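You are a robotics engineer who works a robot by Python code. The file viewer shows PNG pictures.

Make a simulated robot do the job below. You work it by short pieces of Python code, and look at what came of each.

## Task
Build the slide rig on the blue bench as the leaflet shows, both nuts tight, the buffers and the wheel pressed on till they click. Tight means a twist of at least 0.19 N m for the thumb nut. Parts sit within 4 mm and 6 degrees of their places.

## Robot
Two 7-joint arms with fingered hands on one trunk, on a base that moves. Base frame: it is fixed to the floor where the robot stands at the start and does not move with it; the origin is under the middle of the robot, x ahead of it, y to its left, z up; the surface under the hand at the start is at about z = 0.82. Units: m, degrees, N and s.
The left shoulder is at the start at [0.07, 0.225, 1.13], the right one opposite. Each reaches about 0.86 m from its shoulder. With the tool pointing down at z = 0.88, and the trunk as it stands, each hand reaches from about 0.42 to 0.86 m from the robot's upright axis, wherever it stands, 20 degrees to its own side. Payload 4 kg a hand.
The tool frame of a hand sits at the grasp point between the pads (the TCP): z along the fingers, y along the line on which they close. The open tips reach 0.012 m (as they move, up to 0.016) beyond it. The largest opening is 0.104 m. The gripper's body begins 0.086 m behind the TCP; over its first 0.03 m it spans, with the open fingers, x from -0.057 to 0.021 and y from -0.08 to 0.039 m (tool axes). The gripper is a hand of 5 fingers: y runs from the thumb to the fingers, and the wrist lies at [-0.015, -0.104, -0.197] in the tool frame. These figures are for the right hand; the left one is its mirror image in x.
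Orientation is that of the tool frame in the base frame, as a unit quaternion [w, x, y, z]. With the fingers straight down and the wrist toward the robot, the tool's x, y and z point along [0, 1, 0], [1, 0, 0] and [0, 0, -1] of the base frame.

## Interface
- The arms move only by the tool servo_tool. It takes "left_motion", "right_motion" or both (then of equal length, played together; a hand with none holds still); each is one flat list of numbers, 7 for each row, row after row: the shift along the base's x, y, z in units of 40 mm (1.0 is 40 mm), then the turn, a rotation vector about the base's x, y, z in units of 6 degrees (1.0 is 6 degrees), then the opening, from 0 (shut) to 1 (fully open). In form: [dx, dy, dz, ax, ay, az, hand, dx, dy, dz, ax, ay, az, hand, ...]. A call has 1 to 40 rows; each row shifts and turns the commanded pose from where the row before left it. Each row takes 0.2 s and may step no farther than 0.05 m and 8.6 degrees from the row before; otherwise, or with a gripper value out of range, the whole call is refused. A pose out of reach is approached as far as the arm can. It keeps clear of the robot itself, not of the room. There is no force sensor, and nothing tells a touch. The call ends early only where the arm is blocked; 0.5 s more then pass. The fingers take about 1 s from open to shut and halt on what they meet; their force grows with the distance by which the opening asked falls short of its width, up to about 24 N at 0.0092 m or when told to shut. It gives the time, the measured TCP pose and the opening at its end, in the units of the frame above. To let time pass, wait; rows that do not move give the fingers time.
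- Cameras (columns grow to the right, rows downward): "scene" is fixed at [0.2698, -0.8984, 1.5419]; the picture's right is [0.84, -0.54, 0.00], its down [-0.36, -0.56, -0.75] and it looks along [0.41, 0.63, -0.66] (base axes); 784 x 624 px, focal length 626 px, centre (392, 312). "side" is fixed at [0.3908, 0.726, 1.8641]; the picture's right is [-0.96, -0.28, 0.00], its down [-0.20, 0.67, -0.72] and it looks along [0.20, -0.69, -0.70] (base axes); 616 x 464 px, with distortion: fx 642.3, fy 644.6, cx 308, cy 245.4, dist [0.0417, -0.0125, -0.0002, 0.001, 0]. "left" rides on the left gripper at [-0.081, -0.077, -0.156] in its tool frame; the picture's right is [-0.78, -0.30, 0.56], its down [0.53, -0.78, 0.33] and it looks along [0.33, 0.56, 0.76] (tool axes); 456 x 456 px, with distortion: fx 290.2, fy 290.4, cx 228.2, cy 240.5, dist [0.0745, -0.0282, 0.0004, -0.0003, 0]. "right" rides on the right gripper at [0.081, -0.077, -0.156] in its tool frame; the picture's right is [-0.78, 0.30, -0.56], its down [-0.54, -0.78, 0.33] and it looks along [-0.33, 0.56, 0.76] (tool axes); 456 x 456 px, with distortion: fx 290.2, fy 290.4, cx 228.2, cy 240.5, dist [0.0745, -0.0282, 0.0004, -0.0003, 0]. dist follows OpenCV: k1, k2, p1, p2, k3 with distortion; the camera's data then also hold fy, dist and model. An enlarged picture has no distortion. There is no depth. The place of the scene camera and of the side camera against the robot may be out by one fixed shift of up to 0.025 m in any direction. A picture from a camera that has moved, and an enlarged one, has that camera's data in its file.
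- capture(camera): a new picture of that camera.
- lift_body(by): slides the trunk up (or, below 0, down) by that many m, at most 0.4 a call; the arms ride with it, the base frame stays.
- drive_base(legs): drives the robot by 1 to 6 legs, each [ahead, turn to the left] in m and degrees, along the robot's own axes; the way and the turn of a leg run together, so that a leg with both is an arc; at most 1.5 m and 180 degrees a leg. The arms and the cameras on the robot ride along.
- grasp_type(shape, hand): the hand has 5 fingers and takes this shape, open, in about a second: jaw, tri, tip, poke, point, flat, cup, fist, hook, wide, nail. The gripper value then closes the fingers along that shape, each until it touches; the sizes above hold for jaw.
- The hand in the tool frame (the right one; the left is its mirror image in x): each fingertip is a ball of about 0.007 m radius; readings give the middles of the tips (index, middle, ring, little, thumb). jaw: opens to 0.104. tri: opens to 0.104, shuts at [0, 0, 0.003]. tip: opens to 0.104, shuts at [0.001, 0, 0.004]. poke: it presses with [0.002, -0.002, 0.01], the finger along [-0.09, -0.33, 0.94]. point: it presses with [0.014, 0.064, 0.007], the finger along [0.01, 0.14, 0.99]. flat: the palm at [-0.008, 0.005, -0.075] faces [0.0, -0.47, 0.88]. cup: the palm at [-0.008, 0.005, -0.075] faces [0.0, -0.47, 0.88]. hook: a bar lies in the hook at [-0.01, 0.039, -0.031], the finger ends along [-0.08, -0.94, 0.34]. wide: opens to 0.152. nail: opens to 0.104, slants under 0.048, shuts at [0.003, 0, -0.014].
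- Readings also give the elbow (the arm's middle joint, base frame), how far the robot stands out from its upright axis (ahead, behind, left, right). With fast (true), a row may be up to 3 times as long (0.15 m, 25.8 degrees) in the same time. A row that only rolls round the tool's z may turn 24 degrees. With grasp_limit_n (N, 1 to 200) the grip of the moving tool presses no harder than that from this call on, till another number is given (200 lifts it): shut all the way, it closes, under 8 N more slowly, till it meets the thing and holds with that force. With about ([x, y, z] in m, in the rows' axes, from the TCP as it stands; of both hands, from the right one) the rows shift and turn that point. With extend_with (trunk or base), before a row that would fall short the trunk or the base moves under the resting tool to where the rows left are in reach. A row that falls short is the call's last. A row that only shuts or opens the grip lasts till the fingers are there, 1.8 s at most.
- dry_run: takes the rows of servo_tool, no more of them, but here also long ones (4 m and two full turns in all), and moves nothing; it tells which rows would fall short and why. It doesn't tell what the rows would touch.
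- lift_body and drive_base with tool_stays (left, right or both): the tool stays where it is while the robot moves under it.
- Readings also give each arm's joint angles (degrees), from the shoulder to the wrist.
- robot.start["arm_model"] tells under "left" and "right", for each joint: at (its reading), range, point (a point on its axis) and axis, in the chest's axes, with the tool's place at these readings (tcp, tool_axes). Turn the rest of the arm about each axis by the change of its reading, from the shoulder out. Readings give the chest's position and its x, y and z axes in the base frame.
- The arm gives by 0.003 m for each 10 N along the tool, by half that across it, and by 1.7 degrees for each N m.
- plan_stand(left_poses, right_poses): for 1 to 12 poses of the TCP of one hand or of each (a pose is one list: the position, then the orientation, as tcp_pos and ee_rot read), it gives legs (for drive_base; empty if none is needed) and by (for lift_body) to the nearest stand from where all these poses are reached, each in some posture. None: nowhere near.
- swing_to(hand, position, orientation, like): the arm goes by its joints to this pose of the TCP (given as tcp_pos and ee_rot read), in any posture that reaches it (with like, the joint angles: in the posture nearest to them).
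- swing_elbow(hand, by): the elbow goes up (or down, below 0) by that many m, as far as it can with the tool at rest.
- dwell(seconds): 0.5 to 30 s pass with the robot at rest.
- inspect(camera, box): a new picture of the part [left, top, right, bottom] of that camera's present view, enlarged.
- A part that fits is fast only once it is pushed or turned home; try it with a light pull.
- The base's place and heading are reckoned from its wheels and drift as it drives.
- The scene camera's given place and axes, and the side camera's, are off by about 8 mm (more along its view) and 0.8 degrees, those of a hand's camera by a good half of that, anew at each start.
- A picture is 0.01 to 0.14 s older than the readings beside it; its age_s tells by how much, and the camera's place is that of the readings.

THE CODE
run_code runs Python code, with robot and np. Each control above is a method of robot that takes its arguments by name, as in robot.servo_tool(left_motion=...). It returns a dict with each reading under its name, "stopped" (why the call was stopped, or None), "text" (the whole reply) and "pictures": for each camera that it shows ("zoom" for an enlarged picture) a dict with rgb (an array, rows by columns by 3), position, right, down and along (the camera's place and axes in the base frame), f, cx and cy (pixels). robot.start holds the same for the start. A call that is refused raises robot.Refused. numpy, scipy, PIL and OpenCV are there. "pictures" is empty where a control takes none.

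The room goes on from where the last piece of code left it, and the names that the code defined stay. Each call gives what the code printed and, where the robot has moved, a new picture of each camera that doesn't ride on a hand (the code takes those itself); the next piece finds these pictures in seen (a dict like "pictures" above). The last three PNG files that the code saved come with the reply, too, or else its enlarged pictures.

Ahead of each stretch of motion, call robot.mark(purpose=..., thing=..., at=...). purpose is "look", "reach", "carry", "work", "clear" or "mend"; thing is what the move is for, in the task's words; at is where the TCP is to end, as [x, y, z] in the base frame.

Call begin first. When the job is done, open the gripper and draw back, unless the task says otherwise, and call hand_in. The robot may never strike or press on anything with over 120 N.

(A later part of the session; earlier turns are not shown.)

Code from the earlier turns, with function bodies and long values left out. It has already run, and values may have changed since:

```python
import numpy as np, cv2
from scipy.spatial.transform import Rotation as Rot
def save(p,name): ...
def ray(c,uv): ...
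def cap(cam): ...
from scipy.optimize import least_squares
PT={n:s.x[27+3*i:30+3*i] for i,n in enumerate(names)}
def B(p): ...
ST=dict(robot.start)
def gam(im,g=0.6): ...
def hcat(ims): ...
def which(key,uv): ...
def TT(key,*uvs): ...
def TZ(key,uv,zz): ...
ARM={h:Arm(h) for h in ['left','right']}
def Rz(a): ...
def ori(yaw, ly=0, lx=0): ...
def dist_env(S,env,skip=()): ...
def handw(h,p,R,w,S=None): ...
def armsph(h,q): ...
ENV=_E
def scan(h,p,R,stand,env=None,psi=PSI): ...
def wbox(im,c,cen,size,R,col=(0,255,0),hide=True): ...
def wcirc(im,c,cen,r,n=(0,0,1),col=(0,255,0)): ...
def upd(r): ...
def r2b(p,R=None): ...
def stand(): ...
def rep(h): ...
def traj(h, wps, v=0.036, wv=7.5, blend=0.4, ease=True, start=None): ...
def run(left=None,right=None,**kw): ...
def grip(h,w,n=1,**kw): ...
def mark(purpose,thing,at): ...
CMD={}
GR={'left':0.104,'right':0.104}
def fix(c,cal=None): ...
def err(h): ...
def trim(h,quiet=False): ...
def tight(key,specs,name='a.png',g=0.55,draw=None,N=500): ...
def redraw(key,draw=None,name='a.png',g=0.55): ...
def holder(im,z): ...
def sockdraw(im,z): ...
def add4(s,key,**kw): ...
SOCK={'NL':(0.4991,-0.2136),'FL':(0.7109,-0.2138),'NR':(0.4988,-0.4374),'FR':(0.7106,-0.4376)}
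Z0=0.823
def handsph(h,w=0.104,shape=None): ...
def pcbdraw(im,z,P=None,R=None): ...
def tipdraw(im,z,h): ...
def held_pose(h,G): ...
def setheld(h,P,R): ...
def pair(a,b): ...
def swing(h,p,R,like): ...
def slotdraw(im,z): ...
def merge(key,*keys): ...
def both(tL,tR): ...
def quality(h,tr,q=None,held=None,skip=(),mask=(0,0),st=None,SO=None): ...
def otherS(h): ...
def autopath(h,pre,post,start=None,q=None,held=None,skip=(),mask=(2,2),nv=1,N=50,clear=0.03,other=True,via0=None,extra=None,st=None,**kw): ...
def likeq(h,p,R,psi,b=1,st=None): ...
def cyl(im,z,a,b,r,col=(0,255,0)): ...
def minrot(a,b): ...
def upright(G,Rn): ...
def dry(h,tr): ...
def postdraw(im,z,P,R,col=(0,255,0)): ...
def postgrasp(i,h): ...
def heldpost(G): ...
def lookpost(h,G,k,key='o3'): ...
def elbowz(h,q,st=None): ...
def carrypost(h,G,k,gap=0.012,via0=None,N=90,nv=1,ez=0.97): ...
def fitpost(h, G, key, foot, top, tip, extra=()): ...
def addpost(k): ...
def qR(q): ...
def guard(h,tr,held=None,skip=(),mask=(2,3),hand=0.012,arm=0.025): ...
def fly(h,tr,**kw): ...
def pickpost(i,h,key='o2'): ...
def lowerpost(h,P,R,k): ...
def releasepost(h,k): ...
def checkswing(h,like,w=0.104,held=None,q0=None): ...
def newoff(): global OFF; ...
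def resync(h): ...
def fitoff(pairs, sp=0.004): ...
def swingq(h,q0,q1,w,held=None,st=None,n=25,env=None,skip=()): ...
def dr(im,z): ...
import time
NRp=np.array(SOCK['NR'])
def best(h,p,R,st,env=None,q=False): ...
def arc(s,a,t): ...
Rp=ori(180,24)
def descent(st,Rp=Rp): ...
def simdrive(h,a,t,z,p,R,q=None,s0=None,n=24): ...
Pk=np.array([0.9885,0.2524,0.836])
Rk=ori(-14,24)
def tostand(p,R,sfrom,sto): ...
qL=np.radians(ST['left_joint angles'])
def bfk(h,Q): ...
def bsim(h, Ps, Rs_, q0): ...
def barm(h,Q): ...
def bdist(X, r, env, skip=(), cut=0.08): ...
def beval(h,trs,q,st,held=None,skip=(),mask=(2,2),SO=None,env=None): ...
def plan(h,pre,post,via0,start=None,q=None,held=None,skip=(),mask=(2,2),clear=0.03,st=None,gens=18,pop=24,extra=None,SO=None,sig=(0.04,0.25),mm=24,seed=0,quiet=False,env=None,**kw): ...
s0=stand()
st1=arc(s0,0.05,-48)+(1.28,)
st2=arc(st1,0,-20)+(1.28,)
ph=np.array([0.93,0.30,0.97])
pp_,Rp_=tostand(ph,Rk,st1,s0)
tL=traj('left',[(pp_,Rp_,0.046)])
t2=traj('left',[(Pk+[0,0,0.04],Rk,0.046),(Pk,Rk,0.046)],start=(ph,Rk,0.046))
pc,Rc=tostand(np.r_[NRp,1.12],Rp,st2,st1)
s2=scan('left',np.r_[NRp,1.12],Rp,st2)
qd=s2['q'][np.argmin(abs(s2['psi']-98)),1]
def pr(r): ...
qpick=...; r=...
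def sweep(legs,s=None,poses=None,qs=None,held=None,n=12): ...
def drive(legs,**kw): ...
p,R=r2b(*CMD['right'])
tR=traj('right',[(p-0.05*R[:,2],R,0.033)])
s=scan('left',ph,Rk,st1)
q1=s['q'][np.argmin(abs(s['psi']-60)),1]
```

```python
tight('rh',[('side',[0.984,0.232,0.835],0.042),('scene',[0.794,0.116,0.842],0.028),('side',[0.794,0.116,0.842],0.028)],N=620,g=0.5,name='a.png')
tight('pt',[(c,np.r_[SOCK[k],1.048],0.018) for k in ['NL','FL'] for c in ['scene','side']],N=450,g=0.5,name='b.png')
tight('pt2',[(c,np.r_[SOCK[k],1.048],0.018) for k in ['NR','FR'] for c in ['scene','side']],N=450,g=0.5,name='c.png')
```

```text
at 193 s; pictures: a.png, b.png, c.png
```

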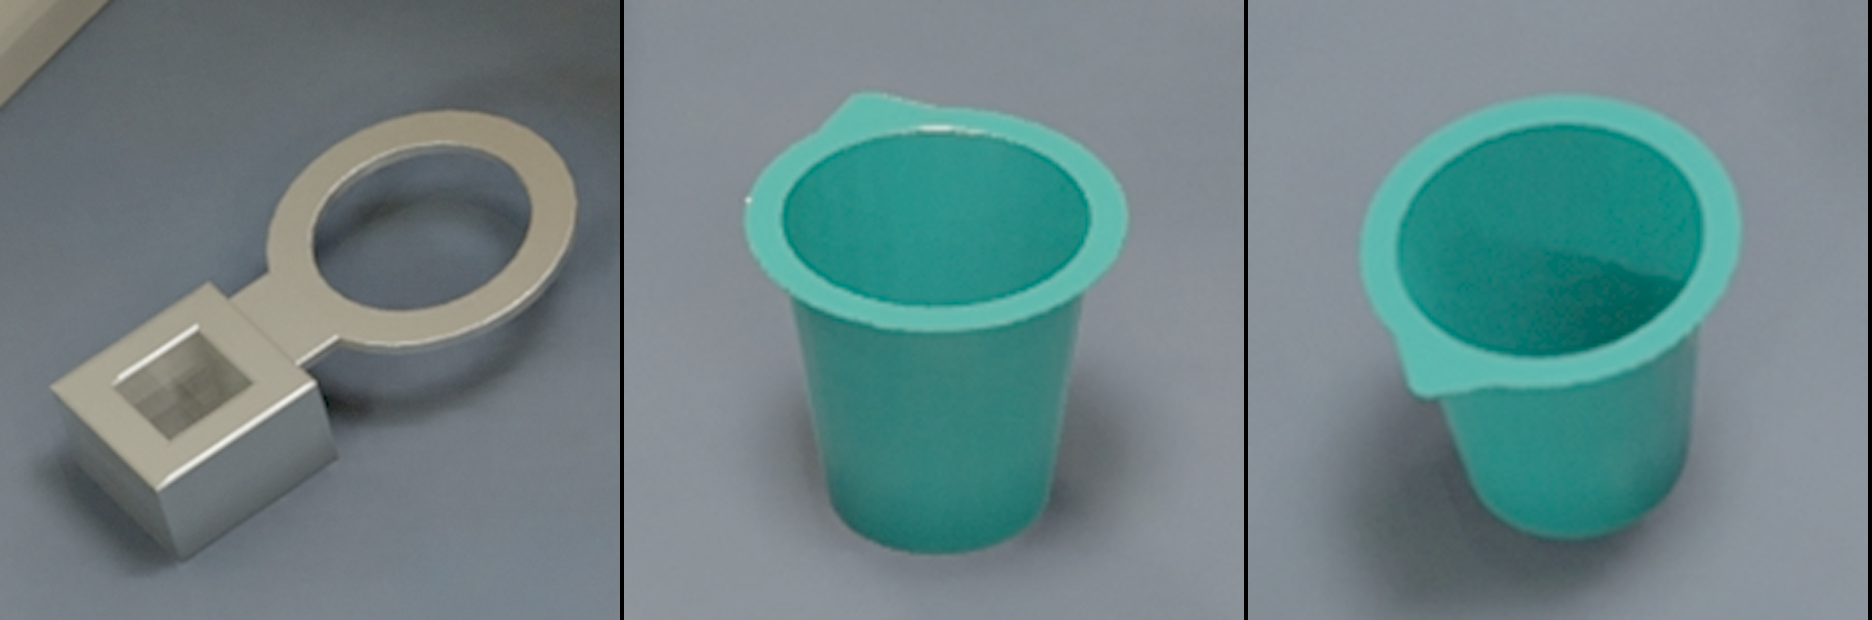

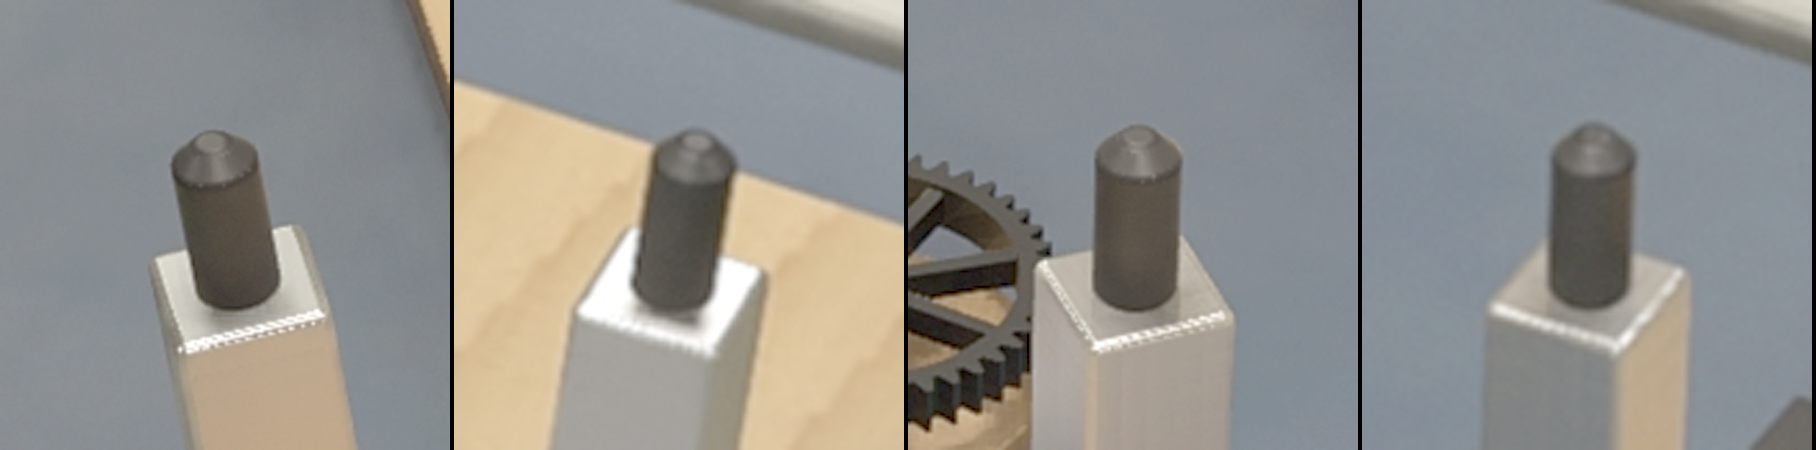

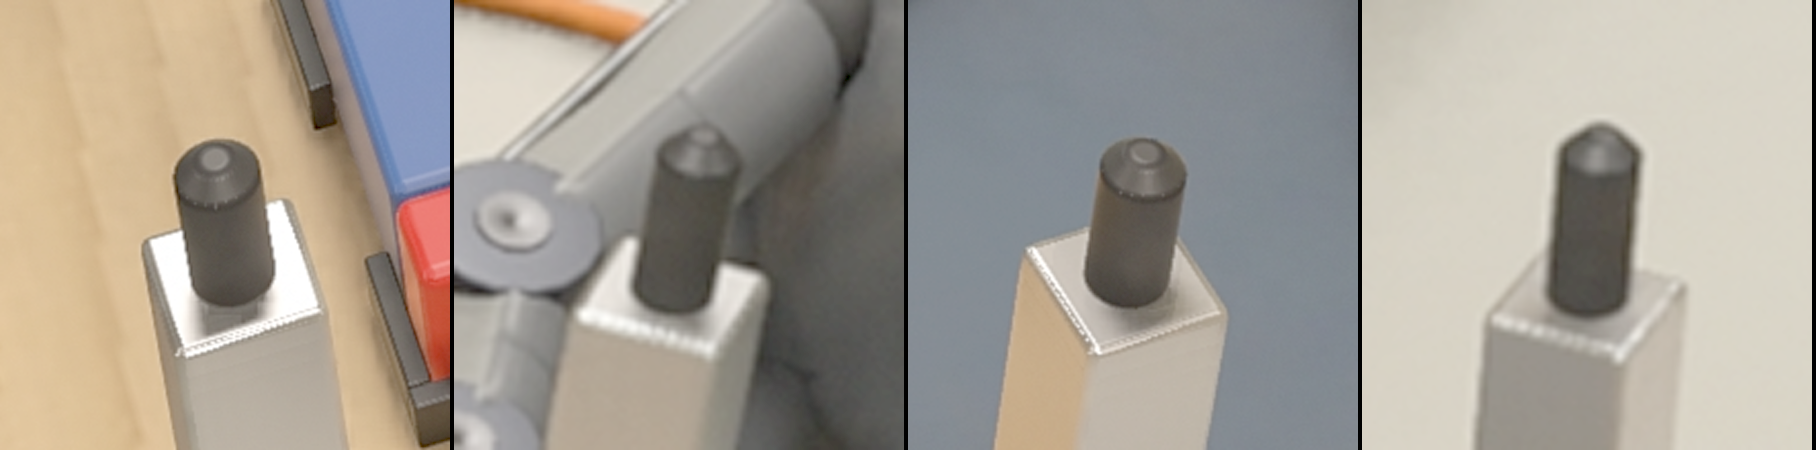

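```python
TIP={'NL':TT('pt',(211,142),(696,141)),'FL':TT('pt',(1138,136),(1594,134)),'NR':TT('pt2',(214,159),(702,135)),'FR':TT('pt2',(1145,152),(1600,133))}
print({k:np.round(v,4) for k,v in TIP.items()})
bot=[TZ('rh',uv,Z0) for uv in [(182,559),(337,460)]]; print(np.round(bot,4))
for zt in [0.837,0.838,0.839]:
    c=np.array([TZ('rh',uv,zt) for uv in [(52,387),(210,283),(315,381),(159,487)]]); print(zt,c.round(4).tolist())
c=np.array([TZ('rh',uv,0.838) for uv in [(52,387),(210,283),(315,381),(159,487)]]); hole=np.array([TZ('rh',uv,0.838) for uv in [(112,384),(198,327),(254,383),(169,441)]])
print(c.mean(0),np.linalg.norm(c-np.roll(c,1,0),axis=1).round(4),hole.mean(0),np.linalg.norm(hole-np.roll(hole,1,0),axis=1).round(4))
def fitc(P):
    P=np.array(P); A=np.c_[2*P[:,:2],np.ones(len(P))]; x=np.linalg.lstsq(A,(P[:,:2]**2).sum(1),rcond=None)[0]; return x[:2],np.sqrt(x[2]+x[:2]@x[:2])
ro=fitc([TZ('rh',uv,0.838) for uv in [(267,250),(445,111),(577,203),(390,347),(520,305),(330,150)]]); ri=fitc([TZ('rh',uv,0.838) for uv in [(312,243),(440,142),(533,208),(400,312)]]); print(ro,ri)
d=ri[0]-hole.mean(0)[:2]; print(np.linalg.norm(d),np.degrees(np.arctan2(d[1],d[0])), [np.degrees(np.arctan2(*(c[i]-c[j])[[1,0]])) for i,j in [(1,0),(2,3)]])
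cc=TT('rh',(937,217),(1551,241)); sp=TT('rh',(860,95),(1419,393)); print(cc,sp,np.degrees(np.arctan2(*(sp-cc)[[1,0]])),np.linalg.norm(sp-cc))
print(fitc([TZ('rh',uv,cc[2]) for uv in [(745,218),(1128,215),(940,329),(980,111)]]),fitc([TZ('rh',uv,cc[2]) for uv in [(783,218),(1090,217),(937,127),(937,307)]]),fitc([TZ('rh',uv,Z0) for uv in [(828,490),(1050,490),(940,554)]]))
upd(robot.dwell(seconds=0.5)) if False else None
```

```text
{'NL': array([ 0.4992, -0.2135,  1.057 ,  0.0144]), 'FL': array([ 0.7108, -0.2139,  1.0571,  0.0532]), 'NR': array([ 0.4987, -0.4373,  1.0568,  0.0952]), 'FR': array([ 0.7105, -0.4376,  1.0569,  0.0438])}
[[0.98   0.2665 0.823 ]
 [0.9729 0.2436 0.823 ]]
0.837 [[1.0046, 0.2595, 0.837], [0.998, 0.2355, 0.837], [0.9745, 0.2419, 0.837], [0.9808, 0.2657, 0.837]]
0.838 [[1.0039, 0.26, 0.838], [0.9973, 0.2361, 0.838], [0.9738, 0.2424, 0.838], [0.9801, 0.2662, 0.838]]
0.839 [[1.0032, 0.2605, 0.839], [0.9966, 0.2366, 0.839], [0.9731, 0.243, 0.839], [0.9794, 0.2667, 0.839]]
[0.9888 0.2512 0.838 ] [0.0246 0.0248 0.0244 0.0246] [0.9889 0.2512 0.838 ] [0.0137 0.0135 0.0135 0.0135]
(array([0.9785, 0.2149]), np.float64(0.020638690687421465)) (array([0.9786, 0.2146]), np.float64(0.014785465534959397))
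0.03795809836645161 -105.72535224674112 [np.float64(-105.3985237485168), np.float64(-104.82827520819988)]
[0.794  0.1163 0.8523 0.0216] [0.7943 0.1366 0.8523 0.1693] 89.16853142876202 0.14906273226321076
(array([0.794 , 0.1162]), np.float64(0.01700723533978709)) (array([0.794 , 0.1164]), np.float64(0.013749136926222308)) (array([0.7938, 0.1156]), np.float64(0.010038458531227212))
at 193 s; pictures: none, as the robot has not moved
```

```python
TIP={k:v[:3] for k,v in TIP.items()}
RH=np.array([0.9889,0.2512,0.838]); RHa=-105.5; CUP=np.array([0.794,0.1163,0.8523]); CUPa=89.2
mark('reach','ring holder',RH-[0,0,0.003])
drive([(0.05,-48)]); rep('left'); print(ST['left_fingertips'],ST['left_grip_width'])
c=cap('left'); save(cv2.resize(gam(c['rgb'],0.6),None,fx=2,fy=2),'a.png')
```

```text
None
[  0.2451  -0.0664 -44.6115   1.2743]
left t=196.1 tcp [0.9338 0.2942 0.9646] err mm [ 1.  -0.4  0.1] deg [0. 0. 0.] w 0.0908 q [-41.6, 51.8, 67.7, 65.0, 94.4, -71.1, -25.4] el [0.558 0.321 1.128]
[[-0.0012, 0.0579, 0.002], [0.009, -0.0049, -0.047], [0.0243, -0.0068, -0.0556], [0.0359, -0.0071, -0.0624], [0.0004, -0.0591, 0.0007]] 0.0908
at 197 s; pictures: scene, side, a.png
```

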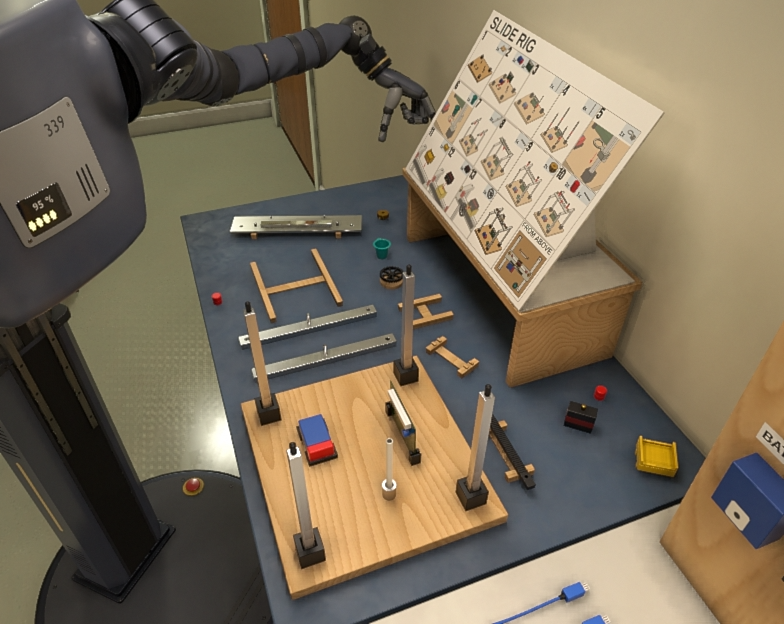

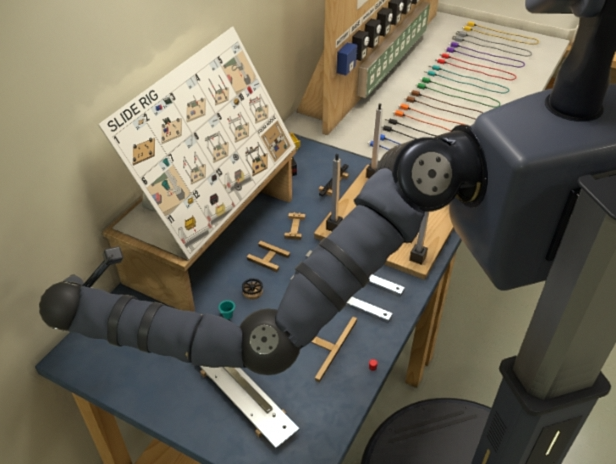

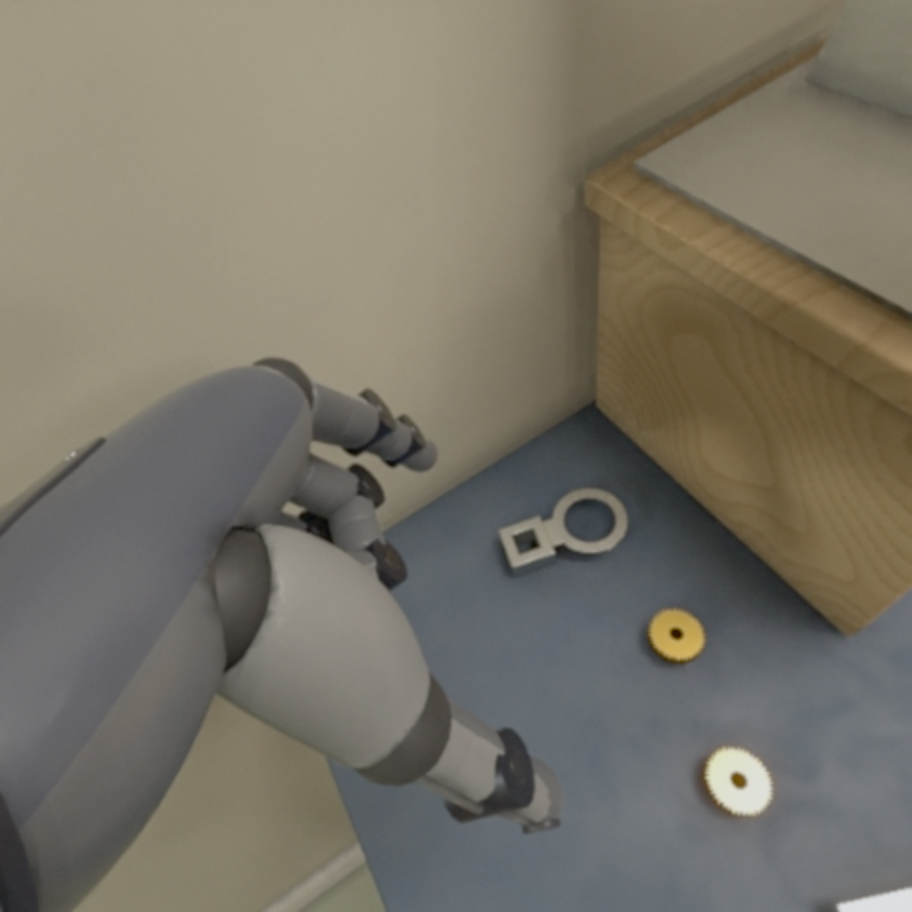

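```python
print({k:B(PT[k]).round(4) for k in ['nutA','nutB']})
def holderdraw(im,z,P,R,col=(0,255,0)):
    wbox(im,z,P+R@[0,0,-0.0075],[0.0246,0.0246,0.015],R,col); wbox(im,z,P,[0.0135,0.0135,0.0001],R,col)
    for r in (0.0206,0.0148): wcirc(im,z,P+R@[0.038,0,0],r,R[:,2],col)
def dr(im,z): holderdraw(im,z,RH,Rz(RHa))
tight('f1',[('left',RH+[-0.005,-0.02,0],0.05),('left',B(PT['nutA']),0.03),('left',B(PT['nutB']),0.03)],N=500,g=0.6,draw=dr)
c=cap('right'); save(cv2.resize(gam(c['rgb'],0.6),None,fx=1.5,fy=1.5),'b.png')
```

```text
{'nutA': array([0.8435, 0.2435, 0.8364]), 'nutB': array([0.9039, 0.2206, 0.8364])}
at 200 s; pictures: a.png, b.png
```

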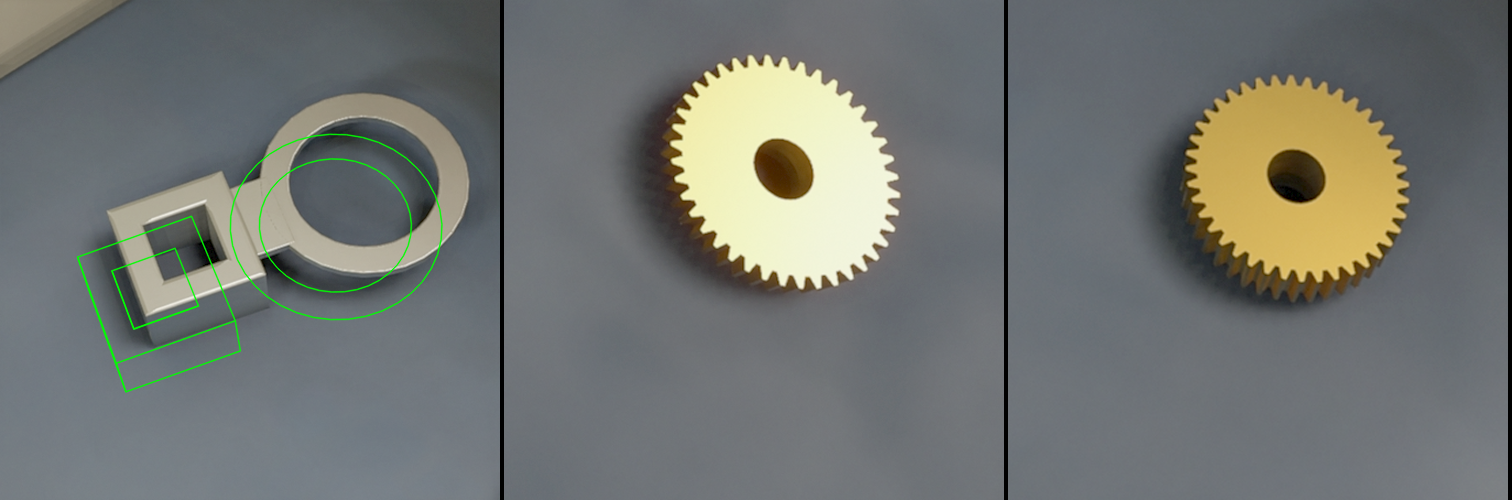

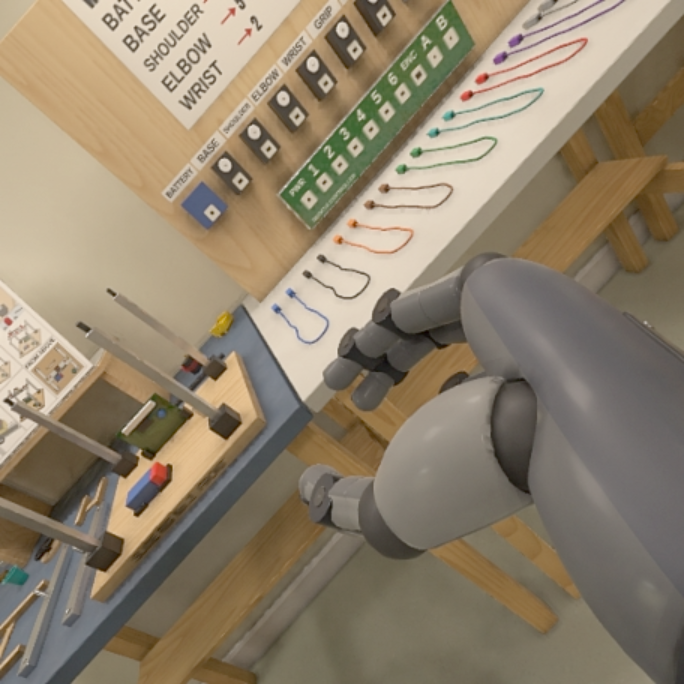

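```python
tight('f2',[('right',TIP[k],0.03) for k in ['NR','FR','FL']],N=400,g=0.6,draw=lambda im,z:[wcirc(im,z,TIP[k],0.001) for k in TIP])
```

```text
at 203 s; pictures: a.png
```

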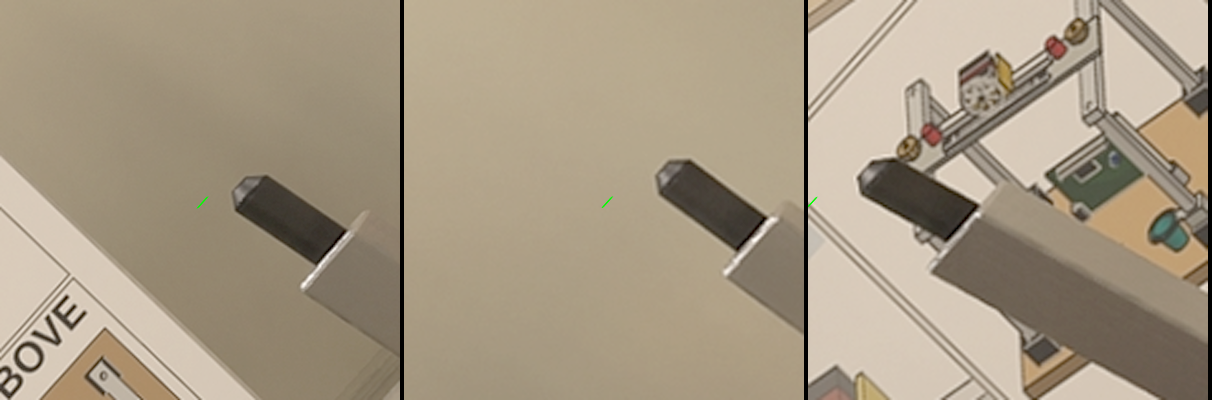

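```python
Rh=Rz(RHa)
fitoff([('f1',(186,243),RH),('f1',(365,181),RH+Rh@[0.038,0,0]),('f1',(784,169),B(PT['nutA'])),('f1',(1296,176),B(PT['nutB'])),('f2',(236,184),TIP['NR']),('f2',(660,168),TIP['FR']),('f2',(861,171),TIP['FL'])])
redraw('f1',dr); rep('left')
```

```text
drift mm [-0.6  3.9] deg 0.55 res [0.2 0.2 0.3 0.3 1.8 2.5 2.2] (np.float64(0.24370425107206317), np.float64(-0.06276312404743994), np.float64(-44.06438323253436), np.float64(1.2743))
left t=196.1 tcp [0.9289 0.3045 0.9646] err mm [ 1.  -0.4  0.1] deg [0. 0. 0.] w 0.0908 q [-41.6, 51.8, 67.7, 65.0, 94.4, -71.1, -25.4] el [0.553 0.327 1.128]
at 203 s; pictures: a.png
```

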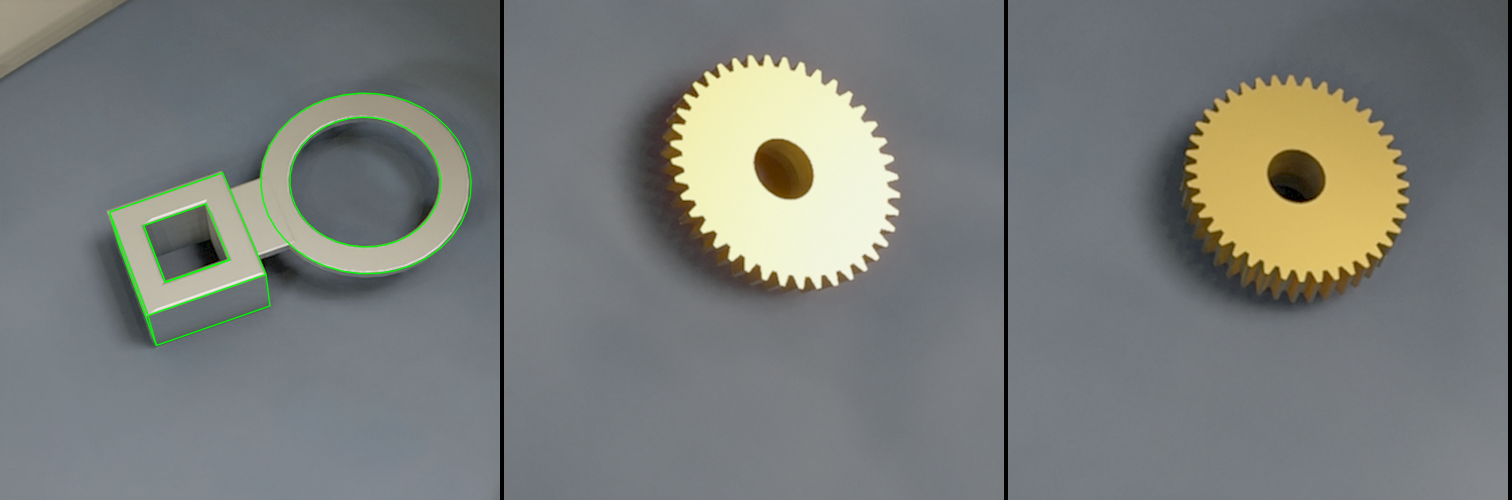

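```python
h='left'; Rk=ori(RHa+90,24); BM=np.array([-0.001,0,0.003]); Pk=np.r_[RH[:2],Z0+0.0095]-Rk@BM
tr=traj(h,[(Pk+[-0.004,0.004,0.05],Rk,0.042),(Pk+[0,0,0.022],Rk,0.042,0.02)]); pr(beval(h,[tr],np.radians(ST[h+'_joint angles']),stand(),mask=(0,0),skip=('ring','bench'))[0])
print([ (i,dist_env(handw(h,*tr[i]),ENV,('ring','bench'))[:2]) for i in range(len(tr))])
fly(h,tr,skip=('ring','bench'),mask=(0,0),hand=0.008); rep(h); print(ST['left_fingertips'])
def dr(im,z): holderdraw(im,z,RH,Rz(RHa)); tipdraw(im,z,'left')
tight('f1',[('left',RH+[0,0,0.008],0.055),('side',RH+[0,0,0.008],0.05)],N=600,g=0.6,draw=dr)
```

```text
{'m': 35, 'mend': 44, 'hand': -2, 'arm': 80, 'body': 80, 'other': 1000, 'travel': 112, 'jump': 8, 'n': 7, 'e': 0} [-13.  56.  38.  41.  95. -62. -39.]
[(0, (np.float64(0.05713644936389168), 'wall')), (1, (np.float64(0.047381387870653775), 'wall')), (2, (np.float64(0.03290838632476662), 'wall')), (3, (np.float64(0.01932587612430787), 'wall')), (4, (np.float64(0.011301455387436998), 'wall')), (5, (np.float64(0.009044300046791586), 'wall')), (6, (np.float64(0.008679987962768265), 'wall'))]
left t=206.6 tcp [0.9896 0.2519 0.8568] err mm [ 0.2 -1.3 -0. ] deg [0.1  0.01 0.01] w 0.0449 q [-12.5, 56.1, 39.3, 40.7, 93.4, -62.3, -39.0] el [0.632 0.271 1.102]
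left reading-cmd [-0.  -0.3 -0.4] [0.1  0.01 0.01]
left t=206.6 tcp [0.9896 0.2519 0.8568] err mm [ 0.2 -1.2  0.2] deg [0.05 0.01 0.01] w 0.0449 q [-12.5, 56.1, 39.3, 40.7, 93.4, -62.3, -39.0] el [0.632 0.271 1.102]
[[-0.0009, 0.0291, 0.0048], [0.009, -0.0049, -0.047], [0.0247, -0.0073, -0.0549], [0.0359, -0.0071, -0.0624], [-0.0001, -0.0308, 0.0024]]
at 207 s; pictures: scene, side, a.png
```

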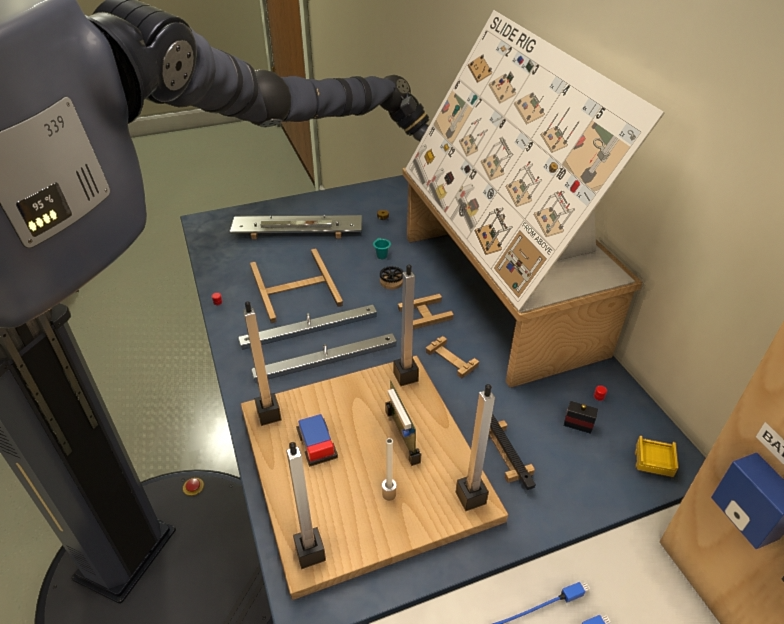

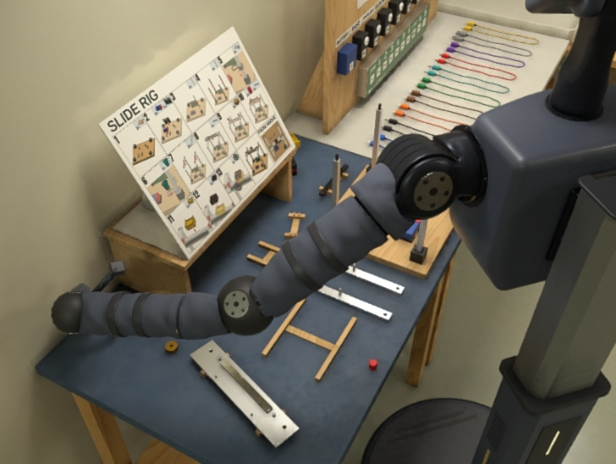

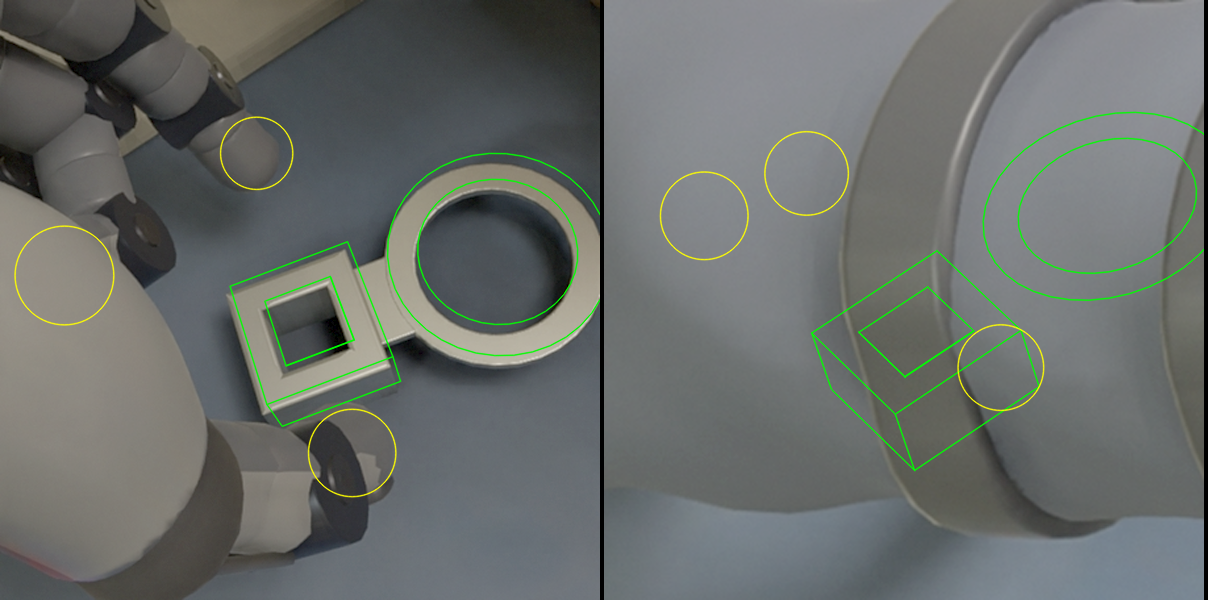

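```python
Pk2=Pk+[-0.0006,0.0002,0]
tr=traj(h,[(Pk2,Rk,0.042,0.012)]); dry(h,tr); run(left=tr); err(h)
grip(h,0,grasp_limit_n=20); print(ST['left_fingertips']); rep(h)
GH=setheld(h,RH,Rz(RHa))
mark('carry','ring holder',np.r_[NRp,0.882])
tr=traj(h,[(Pk2+[-0.003,0,0.03],Rk,None,0.012)]); run(left=tr); trim(h); rep(h); print(ST['left_fingertips'])
P_,R_=held_pose(h,GH)
def dr(im,z): holderdraw(im,z,P_,R_); tipdraw(im,z,'left')
tight('f1',[('left',P_+R_@[0.015,0,0],0.05)],N=800,g=0.6,draw=dr)
```

```text
left t=207.9 tcp [0.9885 0.2538 0.8347] err mm [-0.4  0.4 -0.1] deg [0.1  0.01 0.01] w 0.0440 q [-8.4, 55.3, 37.3, 35.5, 93.1, -61.8, -43.5] el [0.637 0.257 1.097]
left reading-cmd (bench axes) [[-0.4, 0.4, -0.1], [-2.5, -0.5, -0.4], [-1.7, 0.1, -0.1]] mean [-1.5 -0.  -0.2]
left t=209.8 tcp [0.9886 0.2538 0.8352] err mm [-0.3  0.4  0.4] deg [0.1  0.01 0.01] w 0.0203 q [-8.4, 55.3, 37.4, 35.6, 93.1, -61.8, -43.5] el [0.637 0.257 1.097]
[[0.0003, 0.0164, 0.0045], [0.0099, -0.004, -0.0516], [0.0246, -0.0071, -0.059], [0.0356, -0.008, -0.0647], [0.0013, -0.0174, 0.0029]]
left t=209.8 tcp [0.9886 0.2538 0.8352] err mm [-0.3  0.4  0.4] deg [0.1  0.01 0.01] w 0.0203 q [-8.4, 55.3, 37.4, 35.6, 93.1, -61.8, -43.5] el [0.637 0.257 1.097]
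left t=211.2 tcp [0.9855 0.2539 0.8648] err mm [-0.4  0.4 -0. ] deg [-0.23  0.19  0.05] w 0.0203 q [-15.3, 55.7, 41.6, 43.8, 93.2, -62.9, -37.0] el [0.626 0.274 1.101]
left reading-cmd [-0.8  0.1  0.1] [-0.23  0.2   0.05]
left t=211.2 tcp [0.9855 0.2539 0.8648] err mm [-0.1  0.4 -0.1] deg [-0.15  0.13  0.04] w 0.0203 q [-15.3, 55.7, 41.6, 43.8, 93.2, -62.9, -37.0] el [0.626 0.274 1.101]
[[-0.0032, 0.0166, 0.0044], [0.0094, -0.0022, -0.0592], [0.025, -0.0044, -0.0655], [0.0371, -0.0059, -0.0697], [-0.0013, -0.0167, 0.0025]]
at 211 s; pictures: scene, side, a.png
```

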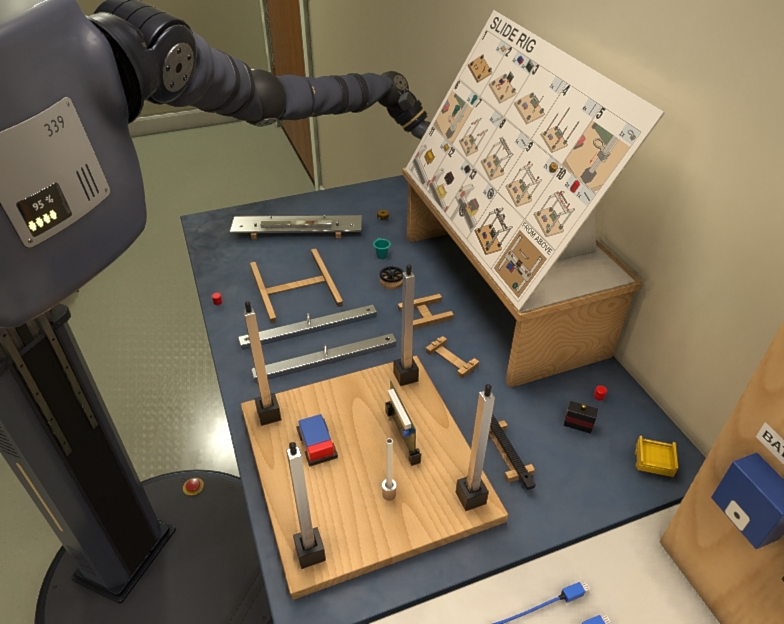

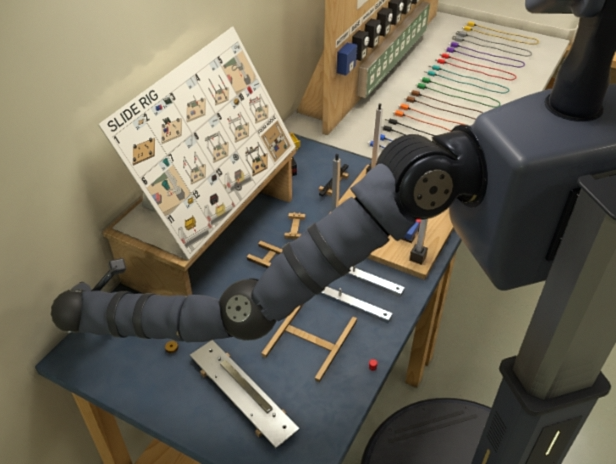

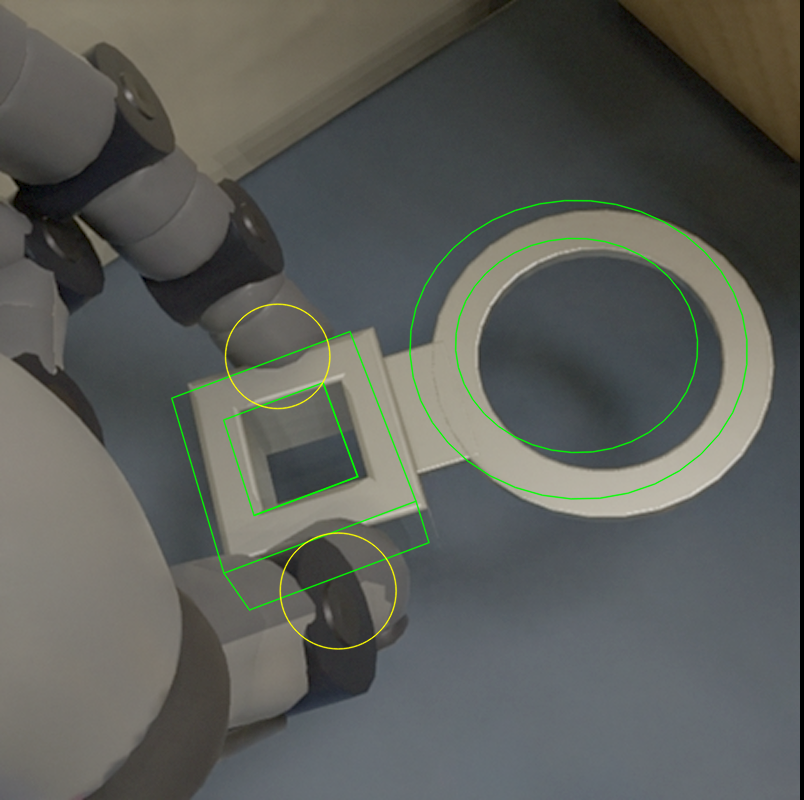

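```python
def fitp(key,P0,R0,obs,sp=0.004,sr=4.0,sig=0.0002,quiet=False):
    L=[]
    for o in obs:
        n={'p':2,'l':3,'c':4,'y':4}[o[0]]
        for uv in o[n:]:
            z,u=which(key,uv); cf=fix(z); L.append((o[0],o[1:n],B(cf['position']),B(cf['position']+ray(cf,u))-B(cf['position'])))
    def f(x):
        P=P0+x[:3]; R=Rot.from_rotvec(x[3:]).as_matrix()@R0; r=[]
        for t,a,c,d in L:
            c=R.T@(c-P); d=R.T@d; d=d/np.linalg.norm(d)
            if t=='p': e=np.cross(np.array(a[0])-c,d); r+=list(e)
            elif t=='l': n=np.cross(np.array(a[1],float)-a[0],d); r.append((np.array(a[0])-c)@n/np.linalg.norm(n))
            elif t=='y': n=np.cross(np.array(a[1],float),d); r.append(abs((np.array(a[0])-c)@n/np.linalg.norm(n))-a[2])
            else:
                n=np.array(a[1],float); X=c+d*((np.array(a[0])-c)@n)/(d@n)-a[0]; rr=np.linalg.norm(X); tg=np.cross(n,X/rr); m=np.cross(tg,d); m/=np.linalg.norm(m); r.append((rr-a[2])*abs(m@X/rr))
        return np.r_[np.array(r)/sig,x[:3]/sp,x[3:]/np.radians(sr)]
    s=least_squares(f,np.zeros(6),x_scale=[0.001]*3+[0.02]*3); sd=np.sqrt(np.diag(np.linalg.inv(s.jac.T@s.jac)))
    P=P0+s.x[:3]; R=Rot.from_rotvec(s.x[3:]).as_matrix()@R0
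    if not quiet: print('fit',P.round(4),'d mm',(s.x[:3]*1000).round(1),'deg',np.degrees(s.x[3:]).round(1),'sd',(sd[:3]*1000).round(1),np.degrees(sd[3:]).round(1),'\n  res',(s.fun[:-6]*sig*1000).round(1))
    return P,R
a_=0.0123; b_=0.00675; ez=[0,0,1]
P1,R1=fitp('f1',P_,R_,[('p',[-a_,a_,0],(188,385)),('p',[a_,a_,0],(374,327)),('p',[a_,-a_,0],(428,510)),('p',[-b_,b_,0],(236,409)),('p',[b_,b_,0],(345,376)),('p',[b_,-b_,0],(375,478)),('p',[-b_,-b_,0],(262,513)),
 ('c',[0.038,0,0],ez,0.0206,(434,340),(774,365),(598,210),(605,517),(730,253)),('c',[0.038,0,0],ez,0.0148,(478,356),(724,362),(600,248),(603,470))],sp=0.002)
def dr(im,z): holderdraw(im,z,P1,R1)
redraw('f1',dr); GH=setheld(h,P1,R1); print(GH)
```

```text
fit [0.9841 0.2496 0.8699] d mm [-1.6 -1.6  1.9] deg [-0.3 -2.2 -3.9] sd [0.3 0.1 0.6] [0.7 0.8 0.3] 
  res [-0.1  0.   0.   0.1 -0.2 -0.1 -0.2  0.2  0.1  0.3  0.3  0.1  0.3 -0.4 -0.2 -0.1 -0.4 -0.1 -0.2  0.3  0.1 -0.1 -0.4 -0.4 -0.1  0.6  0.1 -0.3 -0.1  0. ]
(array([-0.0042, -0.    , -0.0051]), array([[-0.9089, -0.0674,  0.4116],
       [-0.0775,  0.997 , -0.0079],
       [-0.4098, -0.0391, -0.9113]]))
at 211 s; pictures: a.png
```

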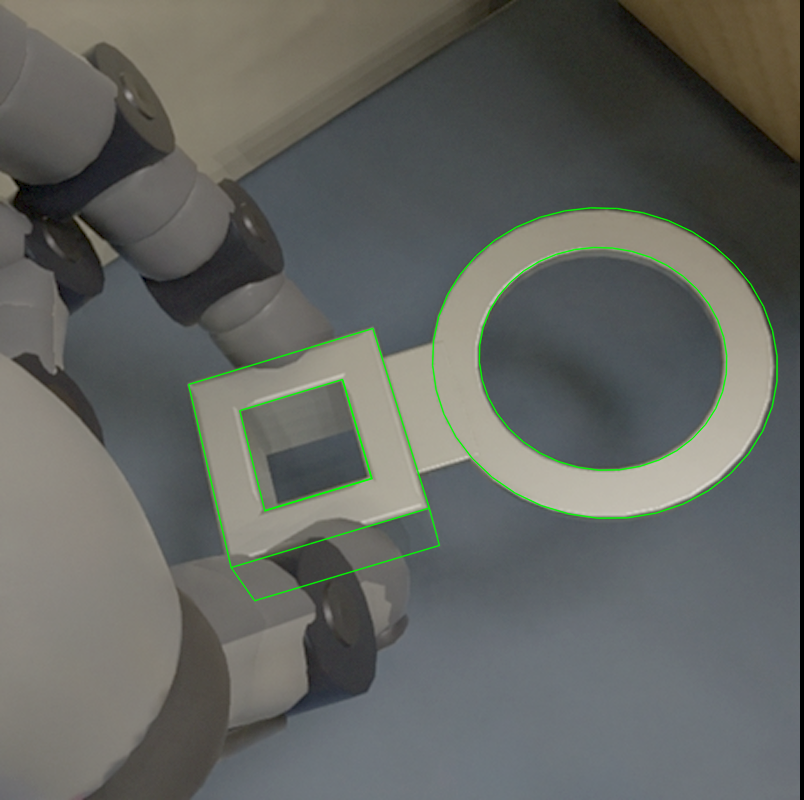

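```python
def handfor(G,P,R): return np.array(P,float)+R@G[0],R@G[1]
def heldS(G,pts): return np.array([list(G[1].T@(np.array(p[:3])-G[0]))+[p[3]] for p in pts])
HH=heldS(GH,[[0,0,-0.0075,0.017],[0.03,0,0,0.012],[0.048,0.01,0,0.01],[0.048,-0.01,0,0.01]])
st1=stand(); st2=arc(st1,0,-20)+(st1[3],)
pt,Rt=handfor(GH,np.r_[NRp,1.13],Rz(90)); pc,Rc=tostand(pt,Rt,st2,st1)
s2=scan(h,pt,Rt,st2); qd=s2['q'][np.argmin(abs(s2['psi']-97)),1]; print(np.degrees(qd).round())
p2,R2=handfor(GH,np.r_[NRp,0.885],Rz(90)); t3=traj(h,[(p2,R2,0.02,0.02)],start=(pt,Rt,0.02)); pr(beval(h,[t3],qd,st2,skip=('PNR','sockNR'),mask=(0,0))[0])
q0=np.radians(ST[h+'_joint angles']); p,R=r2b(*CMD[h])
def midsearch(h,pre,mid,qd,held=None,w=0.02,n=24,gens=5,st=None,q0=None,start=None,mask=(2,0),skip=(),sig=(0.05,0.3)):
    st=stand() if st is None else st; q0=np.radians(ST[h+'_joint angles']) if q0 is None else q0
    rg=np.random.default_rng(0); mu=np.zeros(6); sd=np.array([sig[0]]*3+[sig[1]]*3); bst=None; pen=lambda v,t: max(0,1-v/t)
    for g in range(gens):
        X=[mu+sd*rg.normal(size=6)*(i>0) for i in range(n)]; trs=[traj(h,list(pre)+[(np.array(mid[0])+x[:3],Rot.from_rotvec(x[3:]).as_matrix()@mid[1],w)],start=start) for x in X]
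        rs=beval(h,trs,q0,st,held,skip,mask); C=[]
        for x,tr,r in zip(X,trs,rs):
            y=swingq(h,r['Q'][-1],qd,w,held,st,n=13)
            c=r['n']*2+y['L']*60+150*pen(r['hand'],0.03)+150*pen(r['arm'],0.05)+120*pen(r['m'],24)+min(1000,30*max(0,r['e']-0.5))+200*pen(y['hand'],0.05)+200*pen(y['arm'],0.06)+60*pen(y['body'],0.05)+60*pen(y['hb'],0.06)+2000*max(0,y['sink']-0.03)+1000*max(0,y['dev']-0.15)
            C.append((c,x,tr,r,y))
        C+=[bst] if bst else []; C.sort(key=lambda c:c[0]); bst=C[0]; E=np.array([c[1] for c in C[:5]]); sd=0.6*sd+0.4*np.sqrt(((E-mu)**2).mean(0)); mu=E.mean(0)
    print('cost',round(bst[0]),bst[2][-1][0].round(3)); pr(bst[3]); print({k:round(float(v)*1000) for k,v in bst[4].items() if k not in('pp','RR')}); return bst[2]
t0=time.time(); tr=midsearch(h,[],([0.78,0.22,1.08],ori(-55,20)),qd,HH,gens=6,mask=(1,0)); print(time.time()-t0)
```

```text
[ 96.  26. -95.  79. 137. -89. -52.]
{'m': 29, 'mend': 38, 'hand': 30, 'arm': 45, 'body': 80, 'other': 1000, 'travel': 95, 'jump': 2, 'n': 15, 'e': 0} [  74.   20. -103.   65.  126.  -75.  -70.]
cost 125 [0.717 0.276 1.17 ]
{'m': 18, 'mend': 20, 'hand': 29, 'arm': 80, 'body': 59, 'other': 1000, 'travel': 302, 'jump': 13, 'n': 14, 'e': 0} [-46.   1. 107. 126. 115. -60. -44.]
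{'hand': 52, 'arm': 63, 'body': 59, 'hb': 190, 'dev': 147, 'sink': 18, 'L': 1019}
3.3578786849975586
at 211 s; pictures: none, as the robot has not moved
```

```python
for pre,mid in [([([0.86,0.27,0.99],ori(-45,20))],([0.70,0.05,1.15],ori(-90,20))),([([0.84,0.27,1.0],ori(-50,15))],([0.68,-0.05,1.16],ori(-110,20))),([],([0.74,0.12,1.14],ori(-80,20)))]:
    tr=midsearch(h,pre,mid,qd,HH,gens=7,mask=(1,0)); print(np.degrees(beval(h,[tr],q0,st1)[0]['Q'][::3]).round())
    if len(pre)==1 and mid[0][1]>0: trA=tr
    elif len(pre)==1: trB=tr
    else: trC=tr
```

```text
cost 84 [0.719 0.025 1.121]
{'m': 21, 'mend': 28, 'hand': 29, 'arm': 80, 'body': 80, 'other': 1000, 'travel': 246, 'jump': 7, 'n': 16, 'e': 0} [-38.  43.  70. 123. 118. -87. -31.]
{'hand': 60, 'arm': 75, 'body': 161, 'hb': 187, 'dev': 59, 'sink': 14, 'L': 467}
[[-17.  56.  42.  45.  93. -63. -37.]
 [-36.  53.  59.  63.  97. -77. -40.]
 [-45.  49.  72.  80. 101. -90. -43.]
 [-44.  43.  74. 100. 108. -92. -39.]
 [-41.  42.  72. 115. 114. -90. -34.]
 [-38.  43.  70. 123. 118. -87. -31.]]
cost 100 [ 0.695 -0.133  1.188]
{'m': 18, 'mend': 28, 'hand': 28, 'arm': 80, 'body': 80, 'other': 1000, 'travel': 375, 'jump': 8, 'n': 21, 'e': 0} [-20.  73.  36. 121. 136. -65. -45.]
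{'hand': 74, 'arm': 85, 'body': 162, 'hb': 192, 'dev': 28, 'sink': 2, 'L': 273}
[[-17.  56.  42.  45.  93. -63. -37.]
 [-37.  52.  60.  66.  96. -75. -41.]
 [-48.  48.  74.  82. 100. -90. -47.]
 [-46.  46.  74.  98. 107. -93. -43.]
 [-41.  48.  69. 110. 115. -91. -39.]
 [-34.  54.  60. 118. 123. -83. -37.]
 [-24.  68.  43. 121. 132. -70. -41.]]
cost 163 [0.619 0.176 1.148]
{'m': 16, 'mend': 16, 'hand': 22, 'arm': 80, 'body': 57, 'other': 1000, 'travel': 394, 'jump': 12, 'n': 17, 'e': 0} [ -50.    1.  109.  133.  135.  -95. -106.]
{'hand': 64, 'arm': 64, 'body': 57, 'hb': 167, 'dev': 141, 'sink': 8, 'L': 788}
[[ -17.   55.   43.   46.   93.  -63.  -37.]
 [ -37.   42.   60.   79.   93.  -62.  -42.]
 [ -45.   29.   72.  101.   97.  -66.  -56.]
 [ -49.   17.   83.  117.  106.  -73.  -74.]
 [ -50.    7.   95.  127.  120.  -84.  -92.]
 [ -50.    1.  109.  132.  135.  -95. -105.]]
at 211 s; pictures: none, as the robot has not moved
```

```python
fly(h,trA,held=HH,mask=(2,0),skip=('ring',)); rep(h); ENV.pop('ring',None)
x=swingq(h,np.radians(ST[h+'_joint angles']),qd,0.02,HH); print({k:round(float(v)*1000) for k,v in x.items() if k not in('pp','RR')})
assert x['hand']>0.04 and x['arm']>0.05 and x['sink']<0.04
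swing(h,pc,Rc,np.degrees(qd))
o=sweep([(0,-20)],held={'left':HH}); assert min(v[0] for v in o.values())>35
drive([(0,-20)]); rep(h); print(ST['left_fingertips'])
P_,R_=held_pose(h,GH)
def dr(im,z):
    holderdraw(im,z,P_,R_)
    for k in TIP: wcirc(im,z,TIP[k],0.001,col=(255,0,0))
tight('f1',[('left',P_+[0,0.01,-0.03],0.06),('scene',P_+[0,0.01,-0.03],0.06),('side',P_+[0,0.01,-0.03],0.06)],N=600,g=0.6,draw=dr)
c=cap('left'); c2=cap('right'); save(hcat([cv2.resize(gam(x['rgb'],0.6),None,fx=1.5,fy=1.5) for x in (c,c2)]),'b.png')
```

```text
left t=214.9 tcp [0.7199 0.0255 1.1215] err mm [0.8 0.  0.3] deg [-0.23 -0.07 -0.07] w 0.0233 q [-39.1, 43.6, 69.7, 123.3, 118.6, -86.5, -32.0] el [0.52  0.319 1.095]
left reading-cmd [-0.3 -0.3  0.3] [-0.23 -0.07 -0.07]
left t=214.9 tcp [0.7199 0.0255 1.1215] err mm [0.9 0.1 0.2] deg [-0.17 -0.05 -0.06] w 0.0233 q [-39.1, 43.6, 69.7, 123.3, 118.6, -86.5, -32.0] el [0.52  0.319 1.095]
{'hand': 60, 'arm': 73, 'body': 161, 'hb': 187, 'dev': 59, 'sink': 15, 'L': 468}
left t=220.3 tcp [ 0.6129 -0.3315  1.1253] err mm [-0.1 -0.   0.4] deg [-0.1   0.09 -0.08] w 0.0216 q [93.9, 26.3, -91.3, 79.2, 134.7, -90.1, -50.2] el [ 0.76  -0.065  1.297]
sweep {'left': (48, 'PNR', np.float64(1.0)), 'right': (340, 'bench', np.float64(0.08))} [  0.244  -0.062 -64.044]
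None
[  0.244   -0.0622 -64.2386   1.2752]
left t=222.4 tcp [ 0.4971 -0.4418  1.125 ] err mm [-0.2 -0.2  0.6] deg [0. 0. 0.] w 0.0212 q [93.7, 26.4, -91.2, 79.4, 134.6, -90.0, -50.2] el [ 0.728 -0.245  1.293]
[[0.0, 0.017, 0.0041], [0.0077, -0.002, -0.057], [0.0253, -0.0051, -0.0639], [0.0369, -0.0064, -0.0703], [-0.004, -0.0179, 0.0026]]
at 222 s; pictures: scene, side, a.png, b.png
```

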